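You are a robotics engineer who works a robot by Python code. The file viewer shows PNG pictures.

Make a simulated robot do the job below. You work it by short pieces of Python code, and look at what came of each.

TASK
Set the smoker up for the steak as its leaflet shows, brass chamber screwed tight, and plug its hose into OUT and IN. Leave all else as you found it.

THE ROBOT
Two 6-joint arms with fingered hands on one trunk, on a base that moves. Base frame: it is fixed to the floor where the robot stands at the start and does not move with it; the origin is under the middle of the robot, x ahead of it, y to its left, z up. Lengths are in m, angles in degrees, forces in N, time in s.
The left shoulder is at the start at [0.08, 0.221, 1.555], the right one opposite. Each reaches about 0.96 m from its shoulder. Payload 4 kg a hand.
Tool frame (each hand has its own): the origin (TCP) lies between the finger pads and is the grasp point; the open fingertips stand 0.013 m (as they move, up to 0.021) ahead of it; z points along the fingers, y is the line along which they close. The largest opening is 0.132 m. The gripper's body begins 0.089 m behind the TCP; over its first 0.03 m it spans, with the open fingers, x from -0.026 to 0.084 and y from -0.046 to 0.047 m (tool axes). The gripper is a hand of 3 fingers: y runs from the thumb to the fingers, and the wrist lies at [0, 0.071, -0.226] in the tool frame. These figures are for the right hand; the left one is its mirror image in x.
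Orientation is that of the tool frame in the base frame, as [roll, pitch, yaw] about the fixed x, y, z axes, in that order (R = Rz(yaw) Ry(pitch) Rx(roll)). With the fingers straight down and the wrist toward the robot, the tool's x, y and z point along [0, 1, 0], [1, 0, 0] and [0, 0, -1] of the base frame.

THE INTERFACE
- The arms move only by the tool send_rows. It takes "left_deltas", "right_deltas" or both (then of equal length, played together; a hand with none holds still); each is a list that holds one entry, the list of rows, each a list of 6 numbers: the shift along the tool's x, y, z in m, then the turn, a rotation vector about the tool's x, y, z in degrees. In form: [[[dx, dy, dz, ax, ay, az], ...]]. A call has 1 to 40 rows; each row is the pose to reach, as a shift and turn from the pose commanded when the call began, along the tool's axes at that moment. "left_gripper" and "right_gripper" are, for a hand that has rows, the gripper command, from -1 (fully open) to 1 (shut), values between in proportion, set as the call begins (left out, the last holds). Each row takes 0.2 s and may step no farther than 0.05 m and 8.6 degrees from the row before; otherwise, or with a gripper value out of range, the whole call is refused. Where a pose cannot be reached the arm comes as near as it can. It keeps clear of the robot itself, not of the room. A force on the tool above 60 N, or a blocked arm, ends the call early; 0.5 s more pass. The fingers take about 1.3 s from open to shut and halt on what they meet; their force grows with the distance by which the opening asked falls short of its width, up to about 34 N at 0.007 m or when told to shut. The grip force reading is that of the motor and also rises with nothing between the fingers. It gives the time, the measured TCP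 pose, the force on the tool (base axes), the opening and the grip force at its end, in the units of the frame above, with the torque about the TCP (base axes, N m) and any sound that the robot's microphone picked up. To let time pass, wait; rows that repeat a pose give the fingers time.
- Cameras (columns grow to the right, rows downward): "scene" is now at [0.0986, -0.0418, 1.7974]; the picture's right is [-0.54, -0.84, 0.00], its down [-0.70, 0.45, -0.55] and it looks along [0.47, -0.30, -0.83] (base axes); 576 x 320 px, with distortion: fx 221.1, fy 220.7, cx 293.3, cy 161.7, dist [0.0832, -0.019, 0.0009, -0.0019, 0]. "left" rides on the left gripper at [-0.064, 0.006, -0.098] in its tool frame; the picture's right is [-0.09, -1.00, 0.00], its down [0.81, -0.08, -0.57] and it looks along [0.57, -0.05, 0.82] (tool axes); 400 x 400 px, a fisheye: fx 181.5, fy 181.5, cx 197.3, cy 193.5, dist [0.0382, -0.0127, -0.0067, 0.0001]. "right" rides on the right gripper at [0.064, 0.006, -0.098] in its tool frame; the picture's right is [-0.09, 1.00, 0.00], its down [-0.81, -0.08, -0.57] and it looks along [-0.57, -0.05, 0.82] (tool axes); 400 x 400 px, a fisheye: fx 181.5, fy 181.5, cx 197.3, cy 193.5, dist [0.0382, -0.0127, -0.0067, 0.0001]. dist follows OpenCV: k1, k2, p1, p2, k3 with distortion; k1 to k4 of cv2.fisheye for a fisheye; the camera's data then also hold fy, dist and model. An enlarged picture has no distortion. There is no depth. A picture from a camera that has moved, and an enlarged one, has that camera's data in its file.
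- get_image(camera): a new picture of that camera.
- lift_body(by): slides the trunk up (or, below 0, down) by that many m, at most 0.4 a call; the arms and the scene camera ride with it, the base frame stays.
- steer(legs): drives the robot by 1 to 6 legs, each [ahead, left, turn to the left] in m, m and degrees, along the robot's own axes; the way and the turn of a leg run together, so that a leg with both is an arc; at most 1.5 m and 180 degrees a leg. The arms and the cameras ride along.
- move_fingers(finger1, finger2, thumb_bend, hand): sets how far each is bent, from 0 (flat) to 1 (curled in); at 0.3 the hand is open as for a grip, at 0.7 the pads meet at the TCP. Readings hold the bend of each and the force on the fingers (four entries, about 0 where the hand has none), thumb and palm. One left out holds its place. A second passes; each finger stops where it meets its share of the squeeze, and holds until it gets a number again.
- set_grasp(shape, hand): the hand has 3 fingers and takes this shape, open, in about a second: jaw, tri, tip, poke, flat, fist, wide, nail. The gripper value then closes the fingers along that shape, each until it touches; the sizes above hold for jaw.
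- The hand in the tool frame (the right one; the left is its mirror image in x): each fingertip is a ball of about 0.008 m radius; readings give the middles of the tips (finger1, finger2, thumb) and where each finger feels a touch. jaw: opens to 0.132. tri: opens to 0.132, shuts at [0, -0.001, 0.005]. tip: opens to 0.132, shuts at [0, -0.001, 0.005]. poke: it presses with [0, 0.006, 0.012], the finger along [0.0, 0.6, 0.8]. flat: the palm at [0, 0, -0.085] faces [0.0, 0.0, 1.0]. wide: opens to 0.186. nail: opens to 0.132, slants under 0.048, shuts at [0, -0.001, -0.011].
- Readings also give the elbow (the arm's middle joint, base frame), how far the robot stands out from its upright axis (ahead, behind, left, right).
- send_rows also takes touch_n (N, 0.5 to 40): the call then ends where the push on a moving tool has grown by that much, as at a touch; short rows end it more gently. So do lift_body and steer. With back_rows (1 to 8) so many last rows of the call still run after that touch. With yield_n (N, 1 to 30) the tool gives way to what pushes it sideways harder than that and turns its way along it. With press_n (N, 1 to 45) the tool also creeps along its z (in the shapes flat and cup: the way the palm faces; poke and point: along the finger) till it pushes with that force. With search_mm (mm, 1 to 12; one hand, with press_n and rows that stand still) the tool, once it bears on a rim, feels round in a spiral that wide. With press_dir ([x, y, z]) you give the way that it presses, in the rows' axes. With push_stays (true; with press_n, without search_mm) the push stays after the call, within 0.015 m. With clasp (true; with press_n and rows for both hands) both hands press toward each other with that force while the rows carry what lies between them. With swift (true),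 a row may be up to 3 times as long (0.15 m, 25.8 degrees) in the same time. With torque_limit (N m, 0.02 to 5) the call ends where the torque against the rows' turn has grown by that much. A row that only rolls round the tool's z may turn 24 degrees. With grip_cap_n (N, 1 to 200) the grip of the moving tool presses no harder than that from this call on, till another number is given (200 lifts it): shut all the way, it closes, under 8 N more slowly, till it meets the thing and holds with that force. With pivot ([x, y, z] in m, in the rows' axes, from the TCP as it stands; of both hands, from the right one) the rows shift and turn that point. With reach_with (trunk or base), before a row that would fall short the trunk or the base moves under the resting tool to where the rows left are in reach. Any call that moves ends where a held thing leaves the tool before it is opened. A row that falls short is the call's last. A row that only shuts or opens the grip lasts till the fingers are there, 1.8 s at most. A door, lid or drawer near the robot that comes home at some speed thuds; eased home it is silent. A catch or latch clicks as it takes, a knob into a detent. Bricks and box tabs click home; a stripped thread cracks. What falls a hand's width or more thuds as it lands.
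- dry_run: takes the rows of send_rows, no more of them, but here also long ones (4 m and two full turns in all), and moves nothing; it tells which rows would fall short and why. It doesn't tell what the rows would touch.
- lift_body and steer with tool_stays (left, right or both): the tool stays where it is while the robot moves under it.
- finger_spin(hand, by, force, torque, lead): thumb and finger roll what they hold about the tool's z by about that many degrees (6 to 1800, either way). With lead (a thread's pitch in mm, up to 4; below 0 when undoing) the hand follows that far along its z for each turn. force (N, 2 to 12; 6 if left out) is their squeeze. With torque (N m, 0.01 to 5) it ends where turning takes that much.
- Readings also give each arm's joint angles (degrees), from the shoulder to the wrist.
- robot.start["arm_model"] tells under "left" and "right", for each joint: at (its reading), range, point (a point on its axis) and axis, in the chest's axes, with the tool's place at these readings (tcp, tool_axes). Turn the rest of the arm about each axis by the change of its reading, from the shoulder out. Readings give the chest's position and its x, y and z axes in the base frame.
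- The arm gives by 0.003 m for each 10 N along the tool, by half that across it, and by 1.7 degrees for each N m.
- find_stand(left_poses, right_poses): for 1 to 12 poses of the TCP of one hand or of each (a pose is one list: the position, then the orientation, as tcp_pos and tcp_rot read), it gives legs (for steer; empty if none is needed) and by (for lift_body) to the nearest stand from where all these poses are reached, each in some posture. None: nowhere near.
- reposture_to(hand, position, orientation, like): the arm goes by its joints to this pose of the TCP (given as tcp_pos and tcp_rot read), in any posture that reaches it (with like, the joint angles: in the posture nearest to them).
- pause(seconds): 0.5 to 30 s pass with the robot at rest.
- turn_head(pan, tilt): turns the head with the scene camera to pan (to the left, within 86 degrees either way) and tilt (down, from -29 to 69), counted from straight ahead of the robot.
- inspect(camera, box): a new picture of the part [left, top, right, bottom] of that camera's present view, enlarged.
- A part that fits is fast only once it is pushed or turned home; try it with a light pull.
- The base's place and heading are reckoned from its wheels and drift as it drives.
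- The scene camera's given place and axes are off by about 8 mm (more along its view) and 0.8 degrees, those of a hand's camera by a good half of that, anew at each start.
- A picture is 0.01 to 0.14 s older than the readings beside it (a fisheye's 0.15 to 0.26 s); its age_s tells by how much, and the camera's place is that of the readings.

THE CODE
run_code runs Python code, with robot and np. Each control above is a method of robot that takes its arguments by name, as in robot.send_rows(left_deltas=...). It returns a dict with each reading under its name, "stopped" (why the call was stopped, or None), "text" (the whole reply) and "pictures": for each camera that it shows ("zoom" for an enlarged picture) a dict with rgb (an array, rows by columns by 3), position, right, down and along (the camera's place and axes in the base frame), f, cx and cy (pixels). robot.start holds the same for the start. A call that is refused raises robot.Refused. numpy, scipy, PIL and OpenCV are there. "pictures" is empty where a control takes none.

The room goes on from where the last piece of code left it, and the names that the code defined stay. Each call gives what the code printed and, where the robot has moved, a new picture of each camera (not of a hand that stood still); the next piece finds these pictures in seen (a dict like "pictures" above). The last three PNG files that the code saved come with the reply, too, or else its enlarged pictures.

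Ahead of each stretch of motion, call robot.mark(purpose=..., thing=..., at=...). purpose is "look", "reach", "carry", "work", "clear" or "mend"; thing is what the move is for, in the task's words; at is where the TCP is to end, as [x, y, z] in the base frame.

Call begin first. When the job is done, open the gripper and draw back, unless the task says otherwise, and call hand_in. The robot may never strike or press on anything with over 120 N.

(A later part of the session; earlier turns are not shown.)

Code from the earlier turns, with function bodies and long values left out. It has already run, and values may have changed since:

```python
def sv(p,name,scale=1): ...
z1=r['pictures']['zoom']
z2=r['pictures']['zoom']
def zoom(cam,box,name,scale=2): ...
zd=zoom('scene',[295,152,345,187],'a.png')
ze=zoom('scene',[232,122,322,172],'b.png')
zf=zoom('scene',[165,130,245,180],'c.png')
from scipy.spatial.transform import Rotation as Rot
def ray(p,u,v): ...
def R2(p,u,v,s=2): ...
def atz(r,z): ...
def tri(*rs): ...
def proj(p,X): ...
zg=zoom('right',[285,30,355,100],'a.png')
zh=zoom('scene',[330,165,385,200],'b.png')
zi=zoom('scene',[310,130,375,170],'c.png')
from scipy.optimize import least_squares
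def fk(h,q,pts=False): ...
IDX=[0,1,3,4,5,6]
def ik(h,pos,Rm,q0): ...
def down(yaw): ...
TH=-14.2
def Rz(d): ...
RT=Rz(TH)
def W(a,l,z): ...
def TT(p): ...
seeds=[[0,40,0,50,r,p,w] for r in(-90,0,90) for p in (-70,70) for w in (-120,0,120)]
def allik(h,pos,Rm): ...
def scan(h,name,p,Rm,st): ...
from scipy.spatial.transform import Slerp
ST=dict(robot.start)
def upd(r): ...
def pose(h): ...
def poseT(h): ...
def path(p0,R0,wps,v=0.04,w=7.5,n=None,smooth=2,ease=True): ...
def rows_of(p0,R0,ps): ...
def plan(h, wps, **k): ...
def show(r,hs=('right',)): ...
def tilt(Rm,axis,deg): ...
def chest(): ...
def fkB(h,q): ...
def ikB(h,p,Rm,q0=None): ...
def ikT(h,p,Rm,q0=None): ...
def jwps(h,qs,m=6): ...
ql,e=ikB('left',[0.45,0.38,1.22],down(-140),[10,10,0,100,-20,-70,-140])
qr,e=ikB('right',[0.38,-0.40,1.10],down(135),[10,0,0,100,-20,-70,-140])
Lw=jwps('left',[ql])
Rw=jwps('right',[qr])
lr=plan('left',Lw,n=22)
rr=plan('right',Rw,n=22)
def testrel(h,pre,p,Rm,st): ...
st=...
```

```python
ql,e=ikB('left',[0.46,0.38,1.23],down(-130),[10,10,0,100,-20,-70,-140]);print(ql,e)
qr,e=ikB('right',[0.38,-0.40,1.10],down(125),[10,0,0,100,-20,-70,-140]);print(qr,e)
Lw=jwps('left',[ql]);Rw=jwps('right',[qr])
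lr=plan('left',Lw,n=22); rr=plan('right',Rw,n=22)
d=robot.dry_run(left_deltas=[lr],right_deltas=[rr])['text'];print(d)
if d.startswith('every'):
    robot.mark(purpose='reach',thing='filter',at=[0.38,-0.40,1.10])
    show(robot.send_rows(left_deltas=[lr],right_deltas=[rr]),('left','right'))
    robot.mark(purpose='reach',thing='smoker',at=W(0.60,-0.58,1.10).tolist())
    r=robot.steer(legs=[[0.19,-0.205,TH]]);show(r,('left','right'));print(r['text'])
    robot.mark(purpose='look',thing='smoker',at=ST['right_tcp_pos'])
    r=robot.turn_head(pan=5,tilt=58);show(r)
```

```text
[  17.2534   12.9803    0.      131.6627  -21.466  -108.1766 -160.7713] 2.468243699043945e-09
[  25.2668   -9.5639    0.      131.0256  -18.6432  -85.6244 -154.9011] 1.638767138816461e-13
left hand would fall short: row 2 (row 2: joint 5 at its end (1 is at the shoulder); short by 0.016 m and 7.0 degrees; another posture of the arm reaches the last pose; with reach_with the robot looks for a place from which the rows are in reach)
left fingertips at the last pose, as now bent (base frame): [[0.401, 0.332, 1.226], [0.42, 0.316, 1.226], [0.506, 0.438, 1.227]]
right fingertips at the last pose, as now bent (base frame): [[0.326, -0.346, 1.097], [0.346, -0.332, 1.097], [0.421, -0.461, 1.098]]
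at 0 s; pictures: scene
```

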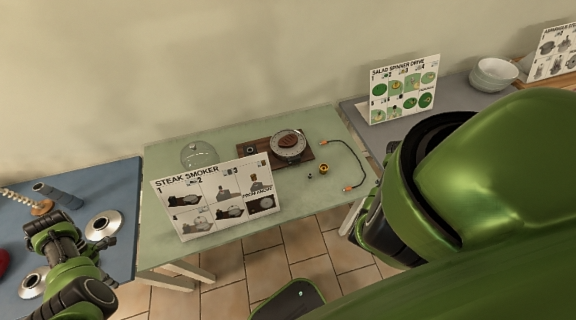

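```python
q0=np.array(ST['left_joint angles']); qm=q0+(ql-q0)*0.33; qm[5]=-104
Lw=jwps('left',[qm,ql],m=4)
for a in Lw: print(a[0])
lr=plan('left',Lw,n=22)
d=robot.dry_run(left_deltas=[lr],right_deltas=[rr])['text'];print(d)
if d.startswith('every'):
    robot.mark(purpose='reach',thing='filter',at=[0.38,-0.40,1.10])
    show(robot.send_rows(left_deltas=[lr],right_deltas=[rr]),('left','right'))
    robot.mark(purpose='reach',thing='smoker',at=W(0.60,-0.58,1.10).tolist())
    r=robot.steer(legs=[[0.19,-0.205,TH]]);show(r,('left','right'));print(r['text'])
    robot.mark(purpose='look',thing='smoker',at=ST['right_tcp_pos'])
    r=robot.turn_head(pan=5,tilt=58);show(r)
```

```text
[0.4798 0.5279 0.9599]
[0.5032 0.5277 0.981 ]
[0.52   0.5262 1.0058]
[0.5301 0.524  1.0328]
[0.5099 0.5056 1.0858]
[0.4701 0.4913 1.136 ]
[0.416  0.4833 1.1833]
[0.3527 0.4812 1.23  ]
every row is in reach
left fingertips at the last pose, as now bent (base frame): [[0.401, 0.332, 1.226], [0.42, 0.316, 1.226], [0.506, 0.438, 1.227]]
right fingertips at the last pose, as now bent (base frame): [[0.326, -0.346, 1.097], [0.346, -0.332, 1.097], [0.421, -0.461, 1.098]]
stopped: None t 5.8 []
left T [0.349  0.4829 1.2302] y [-0.4321 -0.9018  0.0035] z [-0.0015 -0.0031 -1.    ] F [ 0.1203  0.3399 -0.1   ] M [0.0266 0.0171 0.03  ] open 0.1322 grip 0.0 q [18.0, 12.8, 0.0, 132.5, -21.1, -108.7, -161.2]
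right T [ 0.4644 -0.2946  1.1014] y [-0.757   0.6534 -0.    ] z [ 0.0011  0.0013 -1.    ] F [ 0.1484 -0.994  -0.7   ] M [-0.0291 -0.0074  0.03  ] open 0.1318 grip 0.0 q [25.3, -10.1, 0.0, 132.0, -18.6, -85.9, -154.9]
stopped: None t 8.6 []
left T [0.6696 0.2063 1.2301] y [-0.6361 -0.7716  0.0017] z [ 0.0002 -0.0025 -1.    ] F [ 0.0234  0.3154 -0.6   ] M [-0.0194 -0.0049  0.03  ] open 0.1322 grip 0.1 q [18.1, 12.6, 0.0, 132.6, -21.0, -108.6, -161.3]
right T [ 0.5951 -0.5763  1.1034] y [-0.5764  0.8171 -0.0017] z [ 0.0039  0.0006 -1.    ] F [ 0.4111  0.4135 -0.3   ] M [-0.0023 -0.0315 -0.04  ] open 0.1318 grip 0.0 q [25.4, -10.2, 0.0, 132.0, -18.5, -85.9, -155.0]
t: 8.6
left_tcp_pos: [0.6997, 0.0357, 1.2301]
left_tcp_rot: [179.9, -0.1, -53.7]
left_wrist_force: [0.1, 0.3, -0.6]
left_ft_torque: [-0.02, 0.0, 0.03]
left_opening: 0.1322
left_finger_force: 0.1
left_shape: jaw
left_bend: [0.3, 0.3, 0.3]
left_finger forces: [0.0, 0.0, 0.0, 0.1, 0.0, 0.1]
left_fingertips: [[-0.0122, 0.074, 0.0048], [0.0124, 0.074, 0.0049], [-0.0002, -0.0751, 0.004]]
left_joint angles: [18.1, 12.6, 0.0, 132.6, -21.0, -108.6, -161.3]
left_elbow: [0.4156, -0.022, 1.1992]
right_tcp_pos: [0.4355, -0.7047, 1.1034]
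right_tcp_rot: [-179.9, 0.2, -159.0]
right_wrist_force: [0.5, 0.3, -0.3]
right_ft_torque: [-0.01, -0.03, -0.04]
right_opening: 0.1318
right_finger_force: 0.0
right_shape: jaw
right_bend: [0.3, 0.3, 0.3]
right_finger forces: [0.0, 0.0, 0.1, 0.1, 0.0, 0.0]
right_fingertips: [[0.0125, 0.0739, 0.0054], [-0.012, 0.0729, 0.0049], [-0.0002, -0.075, 0.0032]]
right_joint angles: [25.4, -10.2, 0.0, 132.0, -18.5, -85.9, -155.0]
right_elbow: [0.1692, -0.4431, 1.1819]
trunk travel left (down, up): [-0.808, 0.032]
robot x, y, heading: [0.1656, -0.2259, -13.6]
stands out: [0.517, 0.29, 0.455, 0.475]
chest position: [0.1681, -0.2255, 1.5552]
chest axes: [[0.9707, -0.2404, -0.0009], [0.2404, 0.9707, -0.0007], [0.001, 0.0004, 1.0]]
head pan, tilt: [-32.5, 56.4]
stopped: None t 10.1 []
right T [ 0.597  -0.5746  1.1013] y [-0.5764  0.8171  0.    ] z [ 0.0029  0.002  -1.    ] F [-0.2418 -0.2675  0.    ] M [ 0.0243 -0.0145  0.    ] open 0.1318 grip 0.1 q [25.4, -10.1, 0.0, 132.0, -18.6, -85.9, -155.0]
at 10 s; pictures: scene, right, left
```

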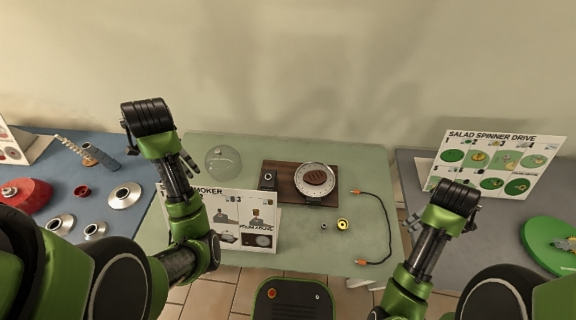

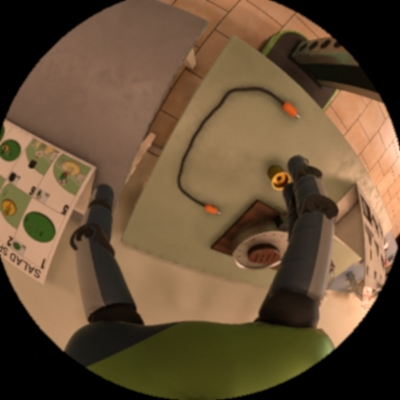

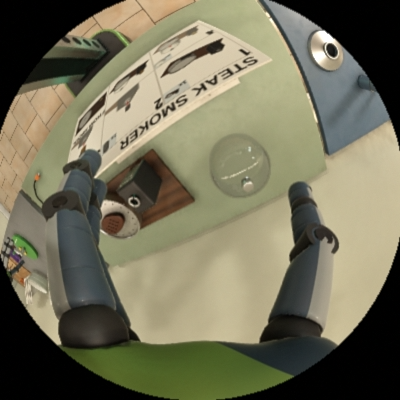

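```python
S1=dict(seen)
s_tw=zoom('scene',[250,158,345,211],'a.png')
l_tw=zoom('left',[100,150,190,240],'b.png')
r_tw=zoom('right',[205,150,375,320],'c.png')
```

```text
at 10 s; pictures: a.png, b.png, c.png
```

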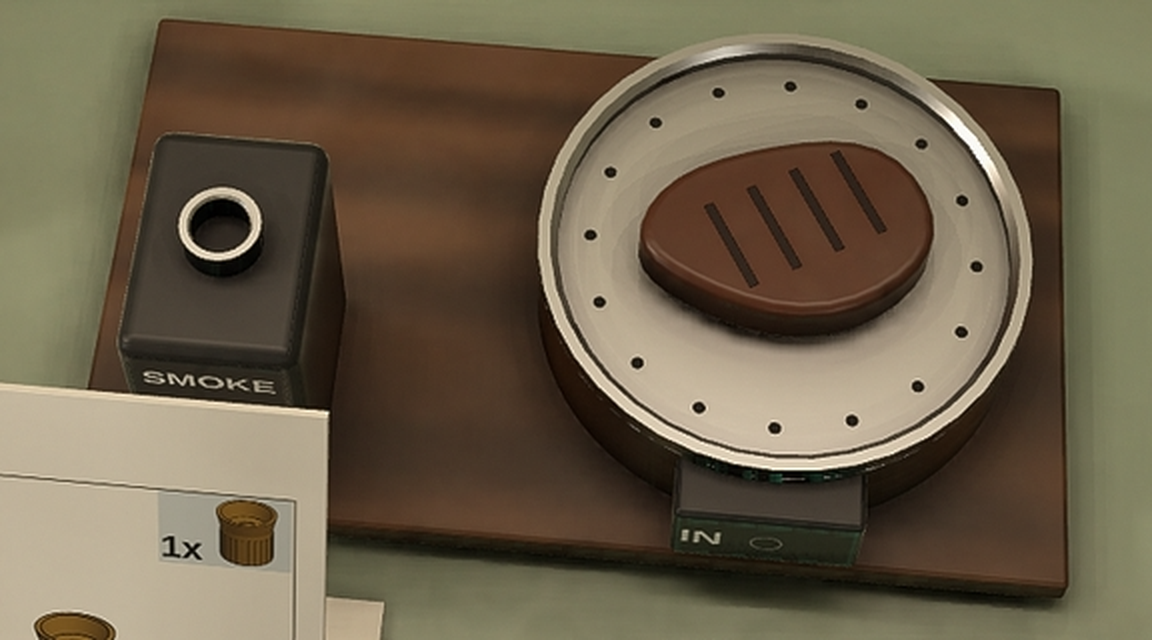

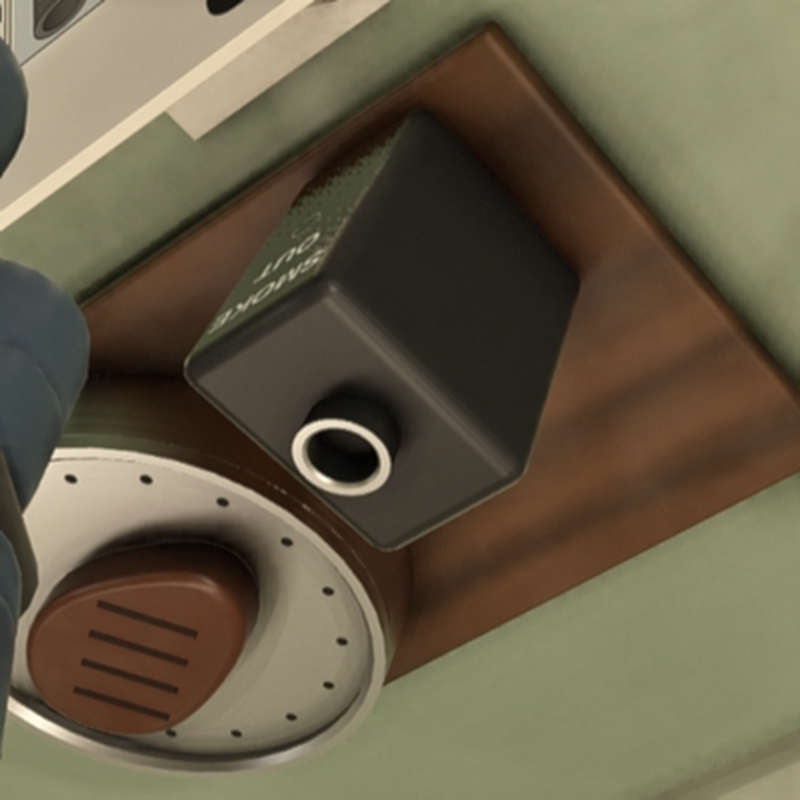

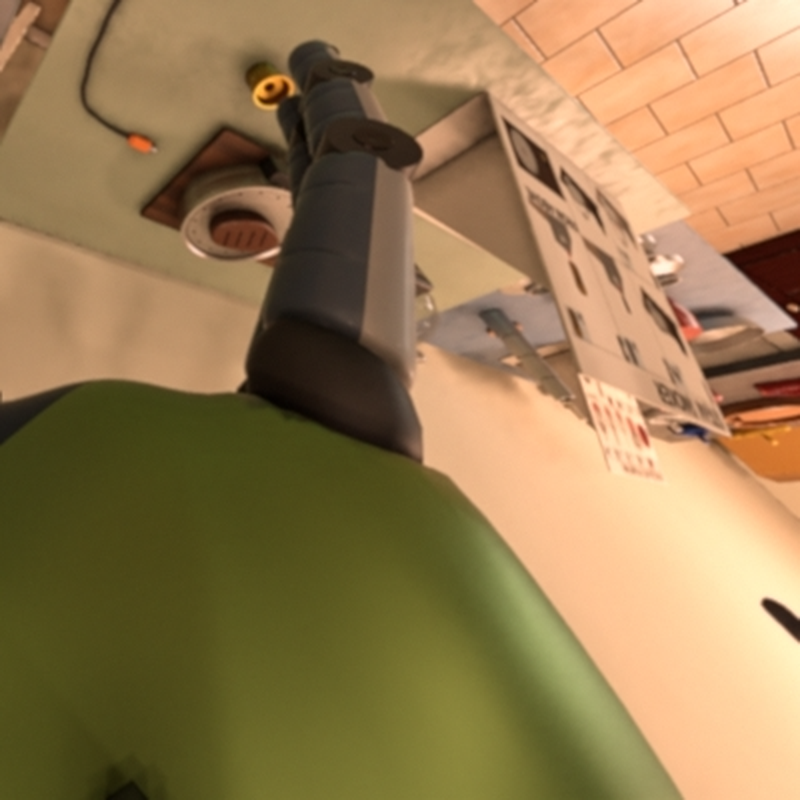

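```python
def trT(*rs):
    x,e=tri(*rs); return TT(x),e
print('sock',trT(R2(s_tw,220,224),R2(l_tw,342,457)))
print('sock old',trT(R2(s_tw,220,224),R2(l_tw,342,457),R2(ze,229,357)))
print('tw FL',trT(R2(s_tw,120,347),R2(l_tw,331,287)))
print('tw FR',trT(R2(s_tw,294,358),R2(l_tw,189,372)))
print('tw BL',trT(R2(s_tw,161,135),R2(l_tw,523,473)))
print('tw BR',trT(R2(s_tw,324,148),R2(l_tw,389,547)))
print('board BR',trT(R2(s_tw,1059,90),R2(r_tw,141,213)))
print('board FR',trT(R2(s_tw,1067,585),R2(r_tw,224,126)))
print('foot',trT(R2(s_tw,384,603),R2(l_tw,195,140)))
s_pt=zoom('scene',[312,210,362,238],'a.png')
r_pt=zoom('right',[245,150,315,220],'b.png')
l_dm=zoom('left',[200,125,280,205],'c.png')
```

```text
sock (array([ 0.7412, -0.029 ,  0.9965]), [0.0033, 0.0033])
sock old (array([ 0.7388, -0.0251,  0.9953]), [0.0035, 0.007, 0.0086])
tw FL (array([ 0.7017, -0.0001,  0.9795]), [0.0042, 0.0042])
tw FR (array([ 0.7012, -0.0584,  0.9787]), [0.0021, 0.0021])
tw BL (array([0.7829, 0.0001, 0.9807]), [0.0036, 0.0036])
tw BR (array([ 0.7829, -0.0575,  0.9796]), [0.0029, 0.0029])
board BR (array([ 0.9159, -0.3398,  0.841 ]), [0.0028, 0.0028])
board FR (array([ 0.6995, -0.3396,  0.8387]), [0.0016, 0.0016])
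foot (array([ 0.6652, -0.0873,  0.8489]), [0.0017, 0.0017])
at 10 s; pictures: a.png, b.png, c.png
```

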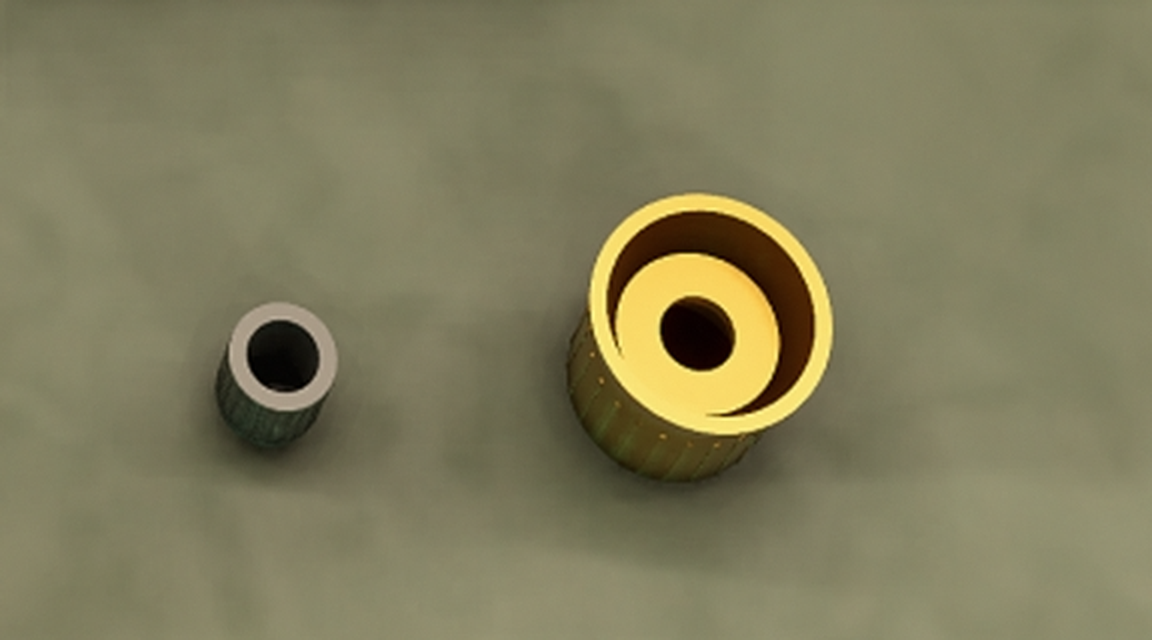

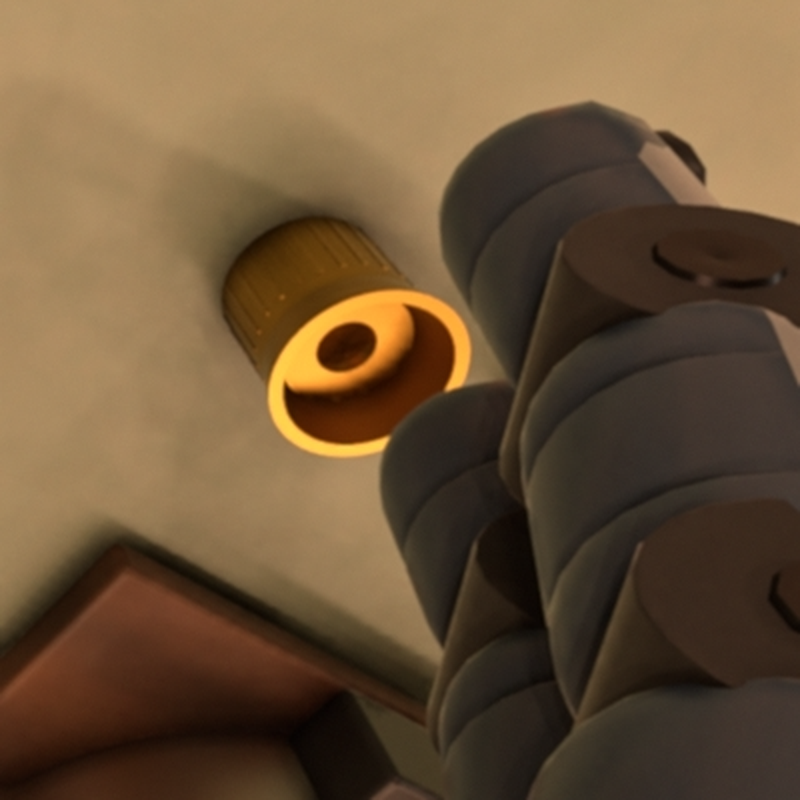

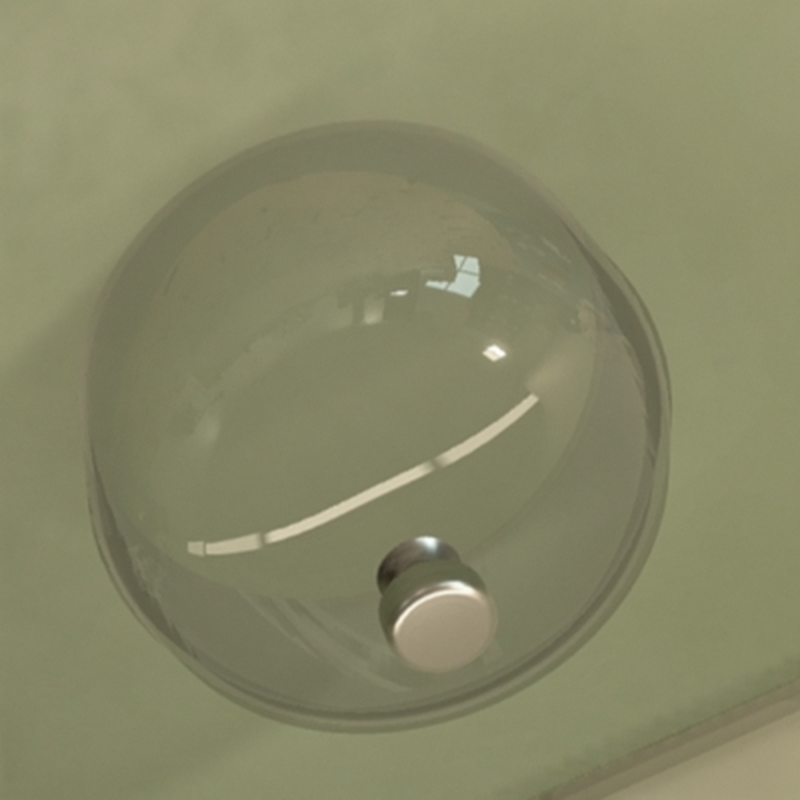

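```python
OBS={}
def parent(cam,S=None):
    if cam=='scene':
        p=(S or seen)['scene']; return np.c_[p['right'],p['down'],p['along']]
    return pose(cam)[1]
def tag(p,cam,Rp=None,ep=1):
    p['cam']=cam;p['Rp']=parent(cam) if Rp is None else Rp;p['ep']=ep;return p
_zoom=zoom
def zoom(cam,box,name,scale=2):
    p=_zoom(cam,box,name,scale)
    return tag(p,cam,np.c_[p['right'],p['down'],p['along']] if cam=='scene' else None,EP)
EP=1
for p in (s_tw,s_pt): tag(p,'scene',np.c_[p['right'],p['down'],p['along']])
for p in (l_tw,l_dm): tag(p,'left')
for p in (r_tw,r_pt): tag(p,'right')
for p in (z1,z2,zd,ze,zf,zh,zi): tag(p,'scene',np.c_[p['right'],p['down'],p['along']],0)
tag(zg,'right',Rot.from_euler('xyz',robot.start['right_tcp_rot'],degrees=True).as_matrix(),0)
def ob(name,p,u,v,s=2,sig=1.):
    o,d=R2(p,u,v,s); OBS.setdefault(name,[]).append((p['cam'],o,d,p['Rp'],p['ep'],sig))
CAL=dict(scene=np.zeros(6),left=np.zeros(6),right=np.zeros(6)); EPO={}
def corr(cam,o,d,Rp,ep,cal=None,epo=None):
    c=(cal or CAL)[cam]; epo=EPO if epo is None else epo
    o=o+Rp@c[:3]; d=Rot.from_rotvec(Rp@c[3:]).apply(d)
    if ep!=EP and ep in epo:
        e=epo[ep]; Rr=Rz(np.degrees(e[2])); c0=np.array([.7,-.35,0]); o=Rr@(o-c0)+c0+[e[0],e[1],0]; d=Rr@d
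    return o,d
def CR(p,u,v,s=2):
    o,d=R2(p,u,v,s); o,d=corr(p['cam'],o,d,p['Rp'],p['ep']); return RT.T@o,RT.T@d
def cproj(p,XT,s=2):
    c=CAL[p['cam']];q=dict(p);Rr=Rot.from_rotvec(p['Rp']@c[3:])
    q['position']=p['position']+p['Rp']@c[:3]
    for k in('right','down','along'): q[k]=Rr.apply(p[k])
    return (proj(q,RT@np.array(XT))+.5)*s-.5
PT={}; EXTRA=[]
def ba(verbose=True):
    names=[n for n in OBS if len(OBS[n])>1]; eps=sorted({o[4] for n in names for o in OBS[n]}-{EP})
    X0=[tri(*[(o[1],o[2]) for o in OBS[n]])[0] for n in names]
    def un(x):
        cal=dict(scene=x[0:6],left=x[6:12],right=x[12:18]); epo={e:x[18+3*i:21+3*i] for i,e in enumerate(eps)}
        return cal,epo,x[18+3*len(eps):].reshape(-1,3)
    def f(x,det=False):
        cal,epo,X=un(x); res=[]; D={}
        for n,Xi in zip(names,X):
            for cam,o,d,Rp,ep,sig in OBS[n]:
                o,d=corr(cam,o,d,Rp,ep,cal,epo); e=np.cross(Xi-o,d); dist=np.linalg.norm(Xi-o)
                res+=list(e/(sig*np.hypot(.0006,dist*(.001 if cam=='scene' else .002)))); D.setdefault(n,[]).append((cam[0],round(1000*np.linalg.norm(e),1)))
        res+=list(cal['scene']/np.r_[.005,.005,.009,[.009]*3])
        for h in('left','right'): res+=list(cal[h]/np.r_[[.003]*3,[.005]*3])
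        for e in eps: res+=list(epo[e]/[.01,.01,.015])
        P={n:TT(Xi) for n,Xi in zip(names,X)}
        for g in EXTRA: res+=list(g(P,cal))
        return D if det else np.array(res)
    s=least_squares(f,np.r_[np.zeros(18+3*len(eps)),np.ravel(X0)],x_scale=.003,loss='soft_l1',f_scale=2)
    cal,epo,X=un(s.x); CAL.update(cal);EPO.update(epo); D=f(s.x,True)
    for n,Xi in zip(names,X):
        PT[n]=TT(Xi)
        if verbose: print(n,PT[n],[(a,float(b)) for a,b in D[n]])
    for k in CAL: print(k,CAL[k][:3]*1000,np.degrees(CAL[k][3:]))
    print(EPO)
ob('sock',s_tw,220,224);ob('sock',l_tw,342,457);ob('sock',ze,229,357)
ob('bBR',s_tw,1059,90);ob('bBR',r_tw,143,211,sig=2);ob('bBR',ze,882,84)
ob('bFR',s_tw,1066,584);ob('bFR',r_pt,126,570);ob('bFR',ze,1057,456)
ob('bBL',s_tw,162,20);ob('bBL',ze,51,290)
ob('ch',s_pt,711,314);ob('ch',r_pt,369,373);ob('ch',zd,647,273)
ob('chh',s_pt,697,333);ob('chh',r_pt,346,347);ob('chh',zd,642,298)
ob('fil',s_pt,283,356);ob('fil',zd,395,411)
ob('knob',l_dm,443,628);ob('knob',zf,411,198)
ob('IN',s_tw,765,544);ob('IN',ze,797,504)
ob('pAt',zg,290,396,sig=2);ob('pAt',zh,311,463);ob('pAr',zg,156,649,sig=2);ob('pAr',zh,474,414)
dots_s=[(790,86),(861,104),(921,144),(962,200),(976,266),(961,332),(917,386),(851,420),(774,427),(698,407),(637,362),(599,301),(590,235),(610,172),(655,122),(718,92)]
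dots_e=[(659,134),(726,128),(792,141),(846,174),(882,219),(892,274),(874,328),(831,373),(768,402),(696,409),(627,393),(571,358),(539,309),(533,253),(555,202),(599,160)]
for i,uv in enumerate(dots_s): ob('d%d'%i,s_tw,*uv)
for i,uv in enumerate(dots_e): ob('d%d'%i,ze,*uv)
for i in (0,4,8,12): print(i,atz(CR(s_tw,*dots_s[i]),.89),atz(CR(ze,*dots_e[i]),.89))
for uv in [(71,479),(146,479),(222,502),(287,541),(328,591),(342,641),(329,685),(291,717),(236,733)]: print(uv,atz(CR(l_tw,*uv),.89))
for i in range(16): print(i,atz(CR(s_tw,*dots_s[i]),.89))
```

```text
0 [ 0.8746 -0.2243  0.89  ] [ 0.8718 -0.2155  0.89  ]
4 [ 0.8016 -0.2977  0.89  ] [ 0.799  -0.2894  0.89  ]
8 [ 0.7285 -0.2244  0.89  ] [ 0.7255 -0.216   0.89  ]
12 [ 0.8012 -0.1511  0.89  ] [ 0.7982 -0.1427  0.89  ]
(71, 479) [ 0.7337 -0.2146  0.89  ]
(146, 479) [ 0.7503 -0.19    0.89  ]
(222, 502) [ 0.7752 -0.1743  0.89  ]
(287, 541) [ 0.8041 -0.1682  0.89  ]
(328, 591) [ 0.833  -0.1748  0.89  ]
(342, 641) [ 0.8571 -0.1914  0.89  ]
(329, 685) [ 0.8731 -0.216   0.89  ]
(291, 717) [ 0.8781 -0.2454  0.89  ]
(236, 733) [ 0.8716 -0.2741  0.89  ]
0 [ 0.8746 -0.2243  0.89  ]
1 [ 0.8689 -0.2524  0.89  ]
2 [ 0.853  -0.2761  0.89  ]
3 [ 0.8296 -0.2922  0.89  ]
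4 [ 0.8016 -0.2977  0.89  ]
5 [ 0.7734 -0.2923  0.89  ]
6 [ 0.7498 -0.2763  0.89  ]
7 [ 0.7339 -0.2524  0.89  ]
8 [ 0.7285 -0.2244  0.89  ]
9 [ 0.7339 -0.1963  0.89  ]
10 [ 0.7499 -0.1727  0.89  ]
11 [ 0.7736 -0.1567  0.89  ]
12 [ 0.8012 -0.1511  0.89  ]
13 [ 0.8293 -0.1566  0.89  ]
14 [ 0.8533 -0.1724  0.89  ]
15 [ 0.8692 -0.1962  0.89  ]
at 10 s; pictures: none, as the robot has not moved
```

```python
for i,uv in zip([9,10,11,12,13,14,15,0,1],[(71,479),(146,479),(222,502),(287,541),(328,591),(342,641),(329,685),(291,717),(236,733)]): ob('d%d'%i,l_tw,*uv)
def ex1(P,cal):
    zs=np.array([P['d%d'%i][2] for i in range(16)]); out=list((zs-zs.mean())/.0005)
    zb=np.array([P[k][2] for k in('bBR','bFR','bBL')]); out+=list((zb-zb.mean())/.0007)
    return out
EXTRA.append(ex1)
ba()
```

```text
sock [ 0.7505 -0.0322  0.9894] [('s', 0.3), ('l', 0.5), ('s', 0.4)]
bBR [ 0.9119 -0.3428  0.8526] [('s', 0.7), ('r', 6.3), ('s', 0.3)]
bFR [ 0.6996 -0.3405  0.8527] [('s', 0.6), ('r', 0.7), ('s', 0.2)]
bBL [0.9165 0.0296 0.8527] [('s', 0.6), ('s', 0.7)]
ch [ 0.6155 -0.3522  0.881 ] [('s', 0.3), ('r', 0.1), ('s', 0.4)]
chh [ 0.6158 -0.3522  0.8683] [('s', 0.3), ('r', 0.2), ('s', 0.2)]
fil [ 0.606  -0.277   0.8657] [('s', 0.2), ('s', 0.2)]
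knob [0.8858 0.2149 0.9611] [('l', 0.3), ('s', 0.4)]
IN [ 0.6951 -0.2277  0.8784] [('s', 0.2), ('s', 0.2)]
pAt [ 0.4894 -0.4007  0.8357] [('r', 0.1), ('s', 0.1)]
pAr [ 0.4897 -0.4493  0.8324] [('r', 0.2), ('s', 0.1)]
d0 [ 0.8772 -0.2296  0.8989] [('s', 0.1), ('s', 0.1), ('l', 0.4)]
d1 [ 0.8711 -0.2573  0.8989] [('s', 0.0), ('s', 0.3), ('l', 0.5)]
d2 [ 0.8552 -0.2807  0.8989] [('s', 0.1), ('s', 0.2)]
d3 [ 0.8315 -0.2963  0.8989] [('s', 0.2), ('s', 0.3)]
d4 [ 0.8037 -0.3017  0.8989] [('s', 0.1), ('s', 0.2)]
d5 [ 0.7756 -0.2958  0.8989] [('s', 0.1), ('s', 0.1)]
d6 [ 0.7524 -0.2797  0.8989] [('s', 0.2), ('s', 0.2)]
d7 [ 0.7369 -0.256   0.8989] [('s', 0.1), ('s', 0.1)]
d8 [ 0.7317 -0.2281  0.8989] [('s', 0.2), ('s', 0.3)]
d9 [ 0.7371 -0.2004  0.8989] [('s', 0.4), ('s', 0.3), ('l', 0.8)]
d10 [ 0.7532 -0.1771  0.8989] [('s', 0.4), ('s', 0.2), ('l', 0.8)]
d11 [ 0.777  -0.1614  0.8989] [('s', 0.4), ('s', 0.2), ('l', 0.5)]
d12 [ 0.8048 -0.1561  0.8988] [('s', 0.2), ('s', 0.2), ('l', 0.5)]
d13 [ 0.8329 -0.1619  0.8988] [('s', 0.2), ('s', 0.1), ('l', 0.2)]
d14 [ 0.8564 -0.1778  0.8988] [('s', 0.1), ('s', 0.4), ('l', 0.3)]
d15 [ 0.8721 -0.2016  0.8988] [('s', 0.0), ('s', 0.3), ('l', 0.3)]
scene [ 1.9993 -1.8819  2.8267] [0.2881 0.2432 0.505 ]
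left [ 0.8592 -1.9583  1.643 ] [ 0.13    0.0223 -0.3757]
right [ 1.7521 -0.0677 -1.502 ] [ 0.0417 -0.1311 -0.0768]
{0: array([ 0.0044, -0.0057, -0.0027])}
at 10 s; pictures: none, as the robot has not moved
```

```python
for yaw in (120,135,150,165):
    print(yaw,[np.round(ikT('right',p,down(yaw))[0]).tolist() for p in [(0.606,-0.277,0.86),(0.75,-0.032,1.06),(0.75,-0.032,1.0)]])
def gv(op): return float(np.clip(1-2*op/0.132,-1,1))
def go(h,wps,purpose=None,thing=None,grip=None,v=0.04,w=7.5,n=None,smooth=2,start=None,hold=0,check=True,**k):
    p0,R0=start or poseT(h)
    ps=path(p0,R0,wps,v=v,w=w,n=n,smooth=smooth); ps+= [ps[-1]]*hold
    rows=rows_of(p0,R0,ps); a={h+'_deltas':[rows]}
    if check:
        d=robot.dry_run(**a)['text']
        if not d.startswith('every'): print('DRY:',d); raise RuntimeError('dry run')
    if purpose: robot.mark(purpose=purpose,thing=thing,at=(RT@np.array(wps[-1][0])).round(4).tolist())
    if grip is not None: a[h+'_gripper']=grip
    r=robot.send_rows(**a,**k); show(r,(h,)); return r
robot.mark(purpose='reach',thing='filter',at=W(0.606,-0.277,0.93).tolist())
r=robot.set_grasp(shape='tip',hand='right');upd(r);print(ST['right_fingertips'])
r=go('right',[((0.60,-0.36,1.02),down(135)),((0.606,-0.277,0.925),down(140))],'reach','filter',grip=gv(0.05))
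print(ST['right_fingertips'],ST['right_bend'])
```

```text
120 [[-33.0, -6.0, 0.0, 87.0, -40.0, -85.0, -81.0], [-45.0, 36.0, 0.0, 61.0, -40.0, -106.0, -83.0], [-45.0, 37.0, 0.0, 50.0, -39.0, -98.0, -76.0]]
135 [[-33.0, -9.0, 0.0, 89.0, -41.0, -75.0, -93.0], [-46.0, 33.0, 0.0, 67.0, -40.0, -98.0, -96.0], [-46.0, 33.0, 0.0, 57.0, -40.0, -91.0, -89.0]]
150 [[-32.0, -12.0, 0.0, 92.0, -39.0, -65.0, -105.0], [-45.0, 30.0, 0.0, 73.0, -38.0, -91.0, -109.0], [-45.0, 29.0, 0.0, 63.0, -39.0, -83.0, -103.0]]
165 [[-30.0, -14.0, 0.0, 94.0, -34.0, -55.0, -121.0], [-45.0, 27.0, 0.0, 77.0, -34.0, -83.0, -122.0], [-45.0, 26.0, 0.0, 68.0, -35.0, -75.0, -117.0]]
[[0.0125, 0.0739, 0.0054], [-0.012, 0.0729, 0.0049], [-0.0002, -0.075, 0.0032]]
stopped: None t 14.3 []
right T [ 0.6077 -0.279   0.9237] y [-0.766   0.6428 -0.0017] z [ 0.0036  0.0016 -1.    ] F [0.9694 0.2453 0.9   ] M [0.0145 0.0243 0.02  ] open 0.0486 grip 0.0 q [-32.8, -12.1, 0.0, 103.2, -38.8, -79.9, -103.7]
[[0.0121, 0.0332, 0.0061], [-0.0116, 0.0329, 0.0055], [-0.0001, -0.0337, 0.004]] [0.55, 0.55, 0.55]
at 14 s; pictures: scene, right
```

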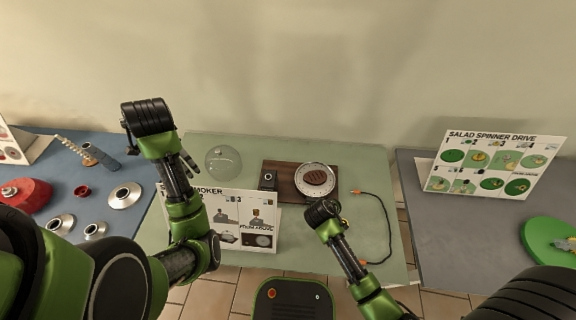

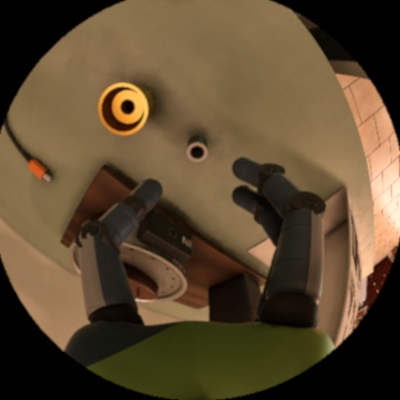

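```python
r2a=zoom('right',[165,115,235,185],'a.png')
r2b=zoom('right',[88,72,163,147],'b.png')
r2c=zoom('right',[85,155,285,335],'c.png')
```

```text
at 14 s; pictures: a.png, b.png, c.png
```

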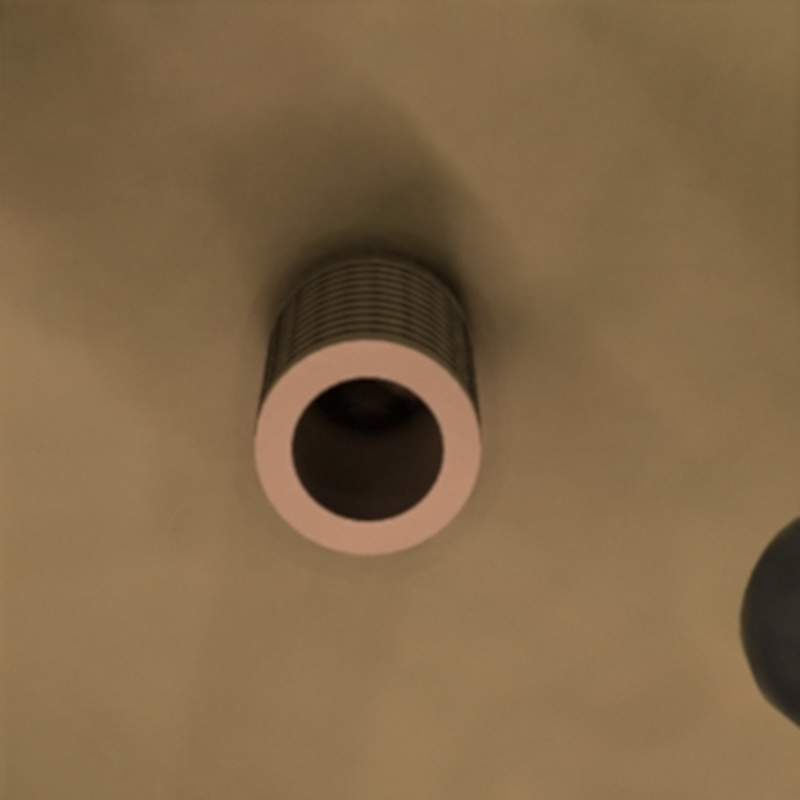

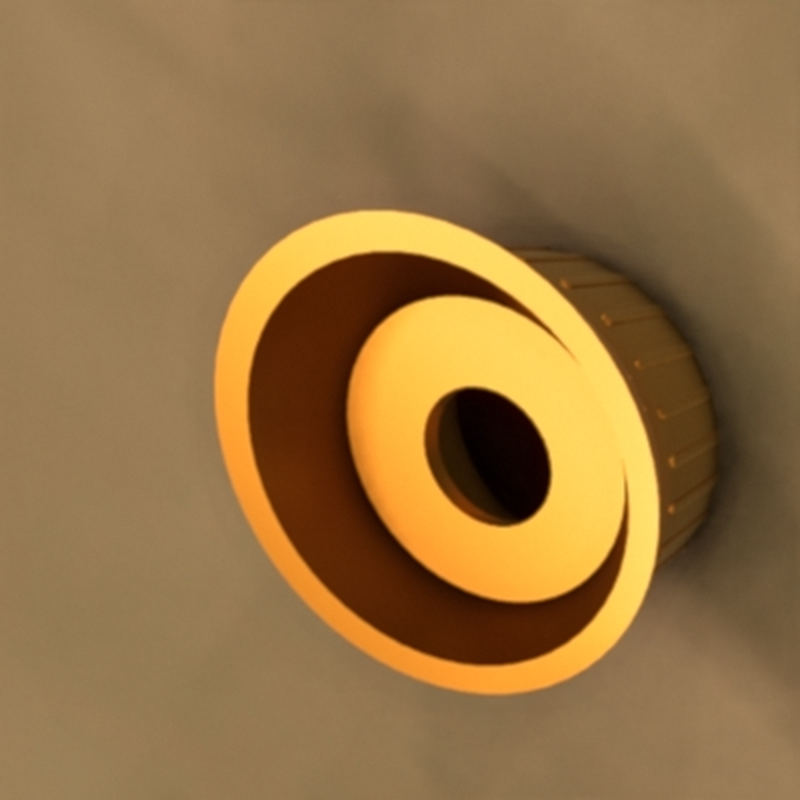

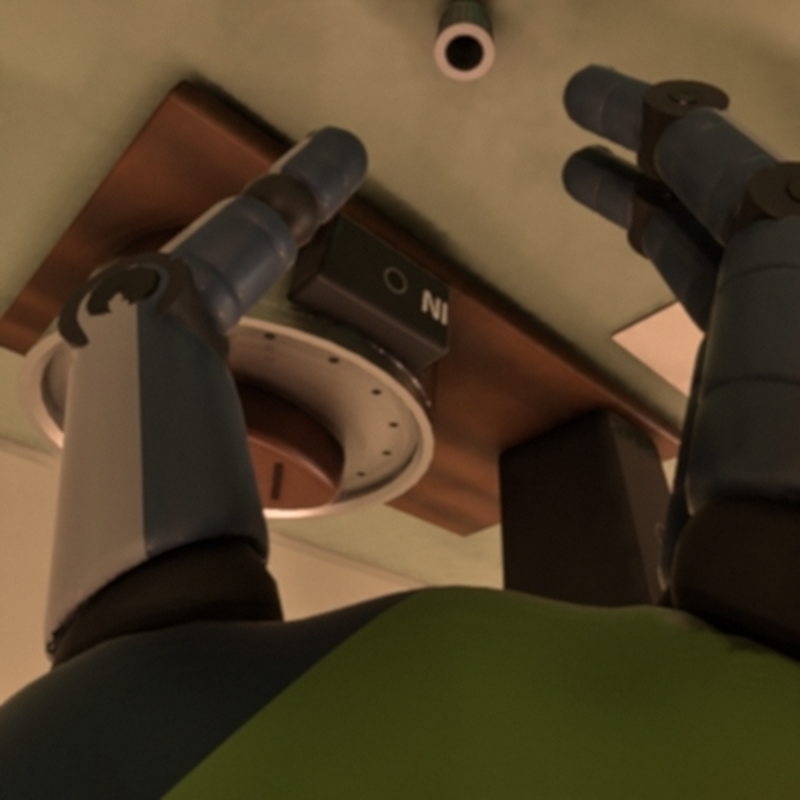

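```python
def circ(p,uvs,z):
    Q=np.array([atz(CR(p,*uv),z) for uv in uvs])[:,:2]
    A=np.c_[2*Q,np.ones(len(Q))];x=np.linalg.lstsq(A,(Q**2).sum(1),rcond=None)[0]
    return np.r_[x[:2],z],float(np.sqrt(x[2]+x[0]**2+x[1]**2))
ob('fil',r2a,368,448);ob('chh',r2b,488,456);ob('IN',r2c,394,279);ob('bFR',r2c,179,89);ob('bBL',r2c,464,534,sig=1.5)
c,rr_=circ(r2b,[(385,210),(214,390),(495,694),(660,520),(560,281),(290,598)],0.881);print(c,rr_,cproj(r2b,c))
ob('ch',r2b,*cproj(r2b,c))
for i in range(6,13): print(i,cproj(r2c,PT['d%d'%i]))
OBS['bBR']=[o for o in OBS['bBR'] if o[0]!='right']
ba(False)
for k in ('fil','ch','chh','IN','sock','bFR','bBL','knob','pAr','d0'): print(k,PT[k])
```

```text
[ 0.617 -0.355  0.881] 0.022247058411592715 [441.7772 475.9806]
6 [205.9401 333.5368]
7 [279.2361 342.6442]
8 [343.0357 366.251 ]
9 [385.8625 397.2714]
10 [401.9343 429.5514]
11 [394.7781 457.8742]
12 [368.8971 478.9257]
scene [ 2.9664 -1.9415  1.7631] [0.3207 0.2932 0.5329]
left [ 1.3301 -2.2443  1.5162] [ 0.1506  0.0435 -0.3838]
right [ 0.8161  1.5822 -1.2882] [0.3499 0.0787 0.0181]
{0: array([ 0.0045, -0.0052, -0.0022])}
fil [ 0.6072 -0.279   0.8636]
ch [ 0.6159 -0.3541  0.8814]
chh [ 0.616  -0.3541  0.8686]
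IN [ 0.699  -0.2305  0.8726]
sock [ 0.7519 -0.0335  0.9881]
bFR [ 0.6994 -0.342   0.8509]
bBL [0.9186 0.0283 0.8509]
knob [0.8886 0.2146 0.9585]
pAr [ 0.4883 -0.4499  0.8351]
d0 [ 0.8791 -0.2316  0.8973]
at 14 s; pictures: none, as the robot has not moved
```

```python
from scipy.ndimage import map_coordinates,gaussian_filter
def cprojN(p,X,s=1): return np.array([cproj(p,x,s) for x in X])
def fitcirc(p,c,r,sign,dr=0.0012,angs=None,e1=(1,0,0),e2=(0,1,0),it=3,draw=None):
    """sign=+1: brighter outside"""
    g=gaussian_filter(p['rgb'].astype(float).mean(2),0.8); c=np.array(c,float);e1=np.array(e1,float);e2=np.array(e2,float)
    angs=np.radians(np.arange(0,360,8) if angs is None else angs)
    for k in range(it):
        Q=[];rs=np.linspace(r-dr,r+dr,31)
        for a in angs:
            u=np.cos(a)*e1+np.sin(a)*e2
            uv0,uv1=cprojN(p,[c+rs[0]*u,c+rs[-1]*u]); uv=np.linspace(uv0,uv1,31)
            pr=map_coordinates(g,[uv[:,1],uv[:,0]],order=1,mode='nearest'); gr=np.gradient(pr)*sign
            i=gr[1:-1].argmax()+1; w=np.clip(gr[max(0,i-3):i+4],0,None)**2+1e-9; ri=(rs[max(0,i-3):i+4]*w).sum()/w.sum()
            Q.append([ri*np.cos(a),ri*np.sin(a)])
        Q=np.array(Q)
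        s=least_squares(lambda x:np.hypot(*(Q-x[:2]).T)-x[2],[0,0,r],loss='cauchy',f_scale=.0001,x_scale=.001)
        c=c+s.x[0]*e1+s.x[1]*e2; r=s.x[2]; dr=max(dr*.7,.0006)
    return c,r,float(np.median(np.abs(s.fun)))
def obc(name,p,uv,z,r,sign,replace=True,**k):
    c,r,e=fitcirc(p,atz(CR(p,*uv),z),r,sign,**k); uv2=cproj(p,c); print(name,p['cam'],c,round(r,5),round(e,5),uv2)
    o,d=R2(p,*uv2)
    if replace: OBS[name]=[x for x in OBS.get(name,[]) if np.linalg.norm(x[1]-o)>1e-4]
    ob(name,p,*uv2); return c,r
obc('ch',r2b,(440,452),.8814,.022,-1,dr=.002)
obc('ch',s_pt,(711,314),.8814,.022,-1)
obc('fil',r2a,(368,447),.8636,.0098,-1)
obc('fil',s_pt,(283,356),.8636,.0098,-1)
obc('sock',s_tw,(220,224),.988,.014,-1)
obc('sock',l_tw,(342,457),.988,.014,-1)
print(fitcirc(l_tw,atz(CR(l_tw,342,457),.988),.0105,1))
for i,uv in zip(range(7,13),[(269,336),(334,359),(376,392),(393,425),(386,453),(361,474)]): ob('d%d'%i,r2c,*uv)
ba(False)
for k in ('fil','ch','chh','IN','sock','bFR','bBL','knob','pAr','d0'): print(k,PT[k])
print('filter bottom',[atz(CR(r2a,371,255),z)[:2]-PT['fil'][:2] for z in (.83,.835,.84)],[np.linalg.norm(atz(CR(r2a,371,255),z)[:2]-PT['fil'][:2]) for z in (.83,.835,.84)])
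```

```text
ch right [ 0.6164 -0.3542  0.8814] 0.02189 2e-05 [442.1025 475.7489]
ch scene [ 0.6157 -0.354   0.8814] 0.02175 3e-05 [710.3641 312.4325]
fil right [ 0.6075 -0.2789  0.8636] 0.00992 2e-05 [367.082  450.5439]
fil scene [ 0.6069 -0.2791  0.8636] 0.00987 7e-05 [282.5063 356.0588]
sock scene [ 0.7521 -0.0331  0.988 ] 0.01419 0.0001 [219.5296 223.2682]
sock left [ 0.7525 -0.0344  0.988 ] 0.01456 0.00016 [341.0684 457.8424]
(array([ 0.7519, -0.0334,  0.988 ]), np.float64(0.010541695737974031), 0.00020534461530270082)
scene [ 3.0413 -2.1391  1.377 ] [0.3306 0.3262 0.6274]
left [ 1.8002 -2.7627  1.7051] [ 0.2048  0.0391 -0.3678]
right [ 1.0244  2.0092 -1.3901] [ 0.4192  0.0725 -0.0078]
{0: array([ 0.0044, -0.0045, -0.0019])}
fil [ 0.607  -0.2791  0.8641]
ch [ 0.6157 -0.3542  0.8814]
chh [ 0.6158 -0.3542  0.8686]
IN [ 0.6987 -0.2306  0.873 ]
sock [ 0.7529 -0.0337  0.9877]
bFR [ 0.6991 -0.3421  0.8511]
bBL [0.9188 0.0279 0.8512]
knob [0.8904 0.2148 0.9574]
pAr [ 0.4874 -0.4493  0.8364]
d0 [ 0.8804 -0.2324  0.8958]
filter bottom [array([-0.0047, -0.0046]), array([-0.0058, -0.0057]), array([-0.0069, -0.0067])] [np.float64(0.006589685236467381), np.float64(0.008101549416927043), np.float64(0.009613529029558318)]
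at 14 s; pictures: none, as the robot has not moved
```

```python
Rg=down(140); pf=PT['fil'].copy(); pg=pf-0.002*Rg[:,1]; pg[2]=0.8645
r=go('right',[(pg,Rg)],'reach','filter',grip=gv(0.04),v=0.025)
r3a=zoom('right',[150,140,250,240],'a.png')
c,rad,e=fitcirc(r3a,pf,0.0099,-1,dr=.003);print(c,rad,e)
```

```text
stopped: None t 15.9 []
right T [ 0.6062 -0.28    0.8653] y [-0.7671  0.6415  0.0035] z [-0.0072 -0.0031 -1.    ] F [-0.1915 -0.8737  1.    ] M [ 0.0169  0.0146 -0.01  ] open 0.0403 grip 0.0 q [-32.5, -10.4, 0.0, 91.9, -39.9, -72.8, -98.1]
[ 0.6058 -0.2786  0.8641] 0.009859435483787381 1.1309239433167015e-05
at 16 s; pictures: scene, right, a.png
```

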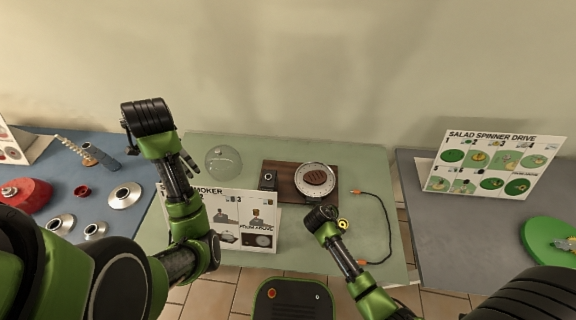

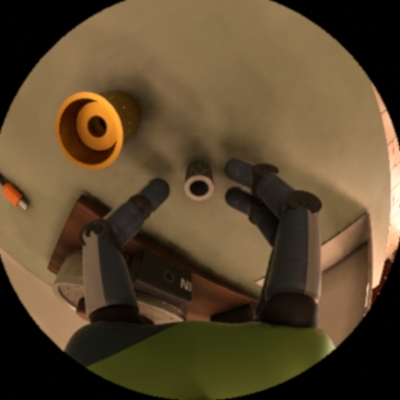

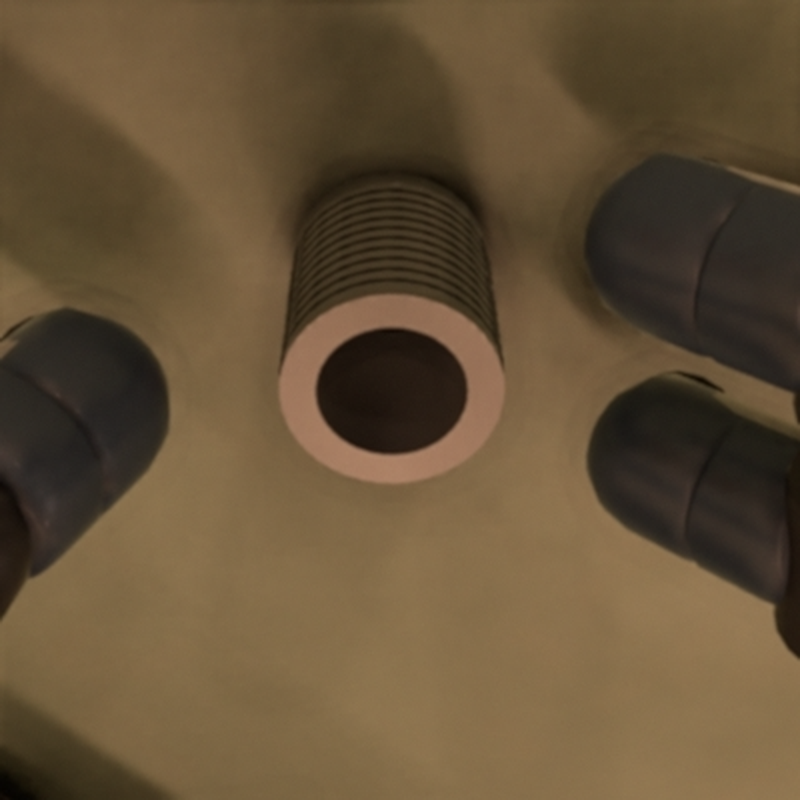

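```python
print([(z,np.linalg.norm(atz(CR(r3a,391,175),z)[:2]-c[:2])) for z in (.83,.835,.84)])
ob('fil',r3a,*cproj(r3a,c))
def grip(h,g,purpose,thing,n=1,**k):
    robot.mark(purpose=purpose,thing=thing,at=ST[h+'_tcp_pos'])
    r=robot.send_rows(**{h+'_deltas':[[[0,0,0,0,0,0]]*n],h+'_gripper':g},**k); show(r,(h,)); print(ST[h+'_fingertips'],ST[h+'_finger forces']); return r
r=grip('right',1,'reach','filter',grip_cap_n=10)
print(r['text'])
r4a=zoom('right',[150,140,250,240],'a.png')
```

```text
[(0.83, np.float64(0.005231869023924225)), (0.835, np.float64(0.007479280809507293)), (0.84, np.float64(0.009727086349870503))]
stopped: None t 17.7 []
right T [ 0.6061 -0.2805  0.8672] y [-0.7671  0.6415  0.0035] z [-0.0072 -0.0031 -1.    ] F [0.4345 0.7289 0.2   ] M [ 0.0025 -0.0097  0.    ] open 0.0116 grip 1.9 q [-32.6, -10.4, 0.0, 92.1, -39.9, -72.9, -98.1]
[[0.0121, 0.0186, 0.0051], [-0.012, 0.0087, 0.0066], [-0.0005, -0.0161, 0.0043]] [0.0, 0.3, 0.0, 0.1, 0.3, 0.0]
t: 17.7
left_tcp_pos: [0.701, 0.035, 1.2295]
left_tcp_rot: [179.8, 0.0, -53.7]
left_wrist_force: [0.6, 0.2, -0.2]
left_mean force: [-0.08, 0.03, 0.26]
left_ft_torque: [0.03, 0.0, 0.01]
left_opening: 0.1322
left_finger_force: 0.1
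left_shape: jaw
left_bend: [0.3, 0.3, 0.3]
left_finger forces: [0.0, 0.0, 0.0, 0.0, 0.0, 0.0]
left_fingertips: [[-0.0122, 0.074, 0.0048], [0.0124, 0.074, 0.0049], [-0.0002, -0.0751, 0.004]]
left_joint angles: [18.1, 12.6, 0.0, 132.5, -21.0, -108.6, -161.2]
left_elbow: [0.4156, -0.022, 1.1992]
right_tcp_pos: [0.5188, -0.4206, 0.8672]
right_tcp_rot: [179.8, -0.4, -144.1]
right_wrist_force: [0.6, 0.6, 0.2]
right_mean force: [0.13, 0.12, 0.03]
right_ft_torque: [0.0, -0.01, 0.0]
right_opening: 0.0116
right_finger_force: 1.9
right_shape: tip
right_bend: [0.64, 0.69, 0.66]
right_finger forces: [0.0, 0.3, 0.0, 0.1, 0.3, 0.0]
right_fingertips: [[0.0121, 0.0186, 0.0051], [-0.012, 0.0087, 0.0066], [-0.0005, -0.0161, 0.0043]]
right_touch: [-, [-0.0051, 0.005, 0.0059], [0.0002, -0.0074, 0.0042]]
right_joint angles: [-32.6, -10.4, 0.0, 92.1, -39.9, -72.9, -98.1]
right_elbow: [0.1602, -0.4696, 1.182]
right joints allow a turn about the tool's z of: [80.0, -50.0]
trunk travel left (down, up): [-0.808, 0.032]
robot x, y, heading: [0.1656, -0.2259, -13.6]
stands out: [0.518, 0.29, 0.455, 0.319]
chest position: [0.1695, -0.2252, 1.5556]
chest axes: [[0.9707, -0.2404, -0.0017], [0.2404, 0.9707, -0.0005], [0.0017, 0.0001, 1.0]]
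head pan, tilt: [5.1, 58.0]
at 18 s; pictures: scene, right, a.png
```

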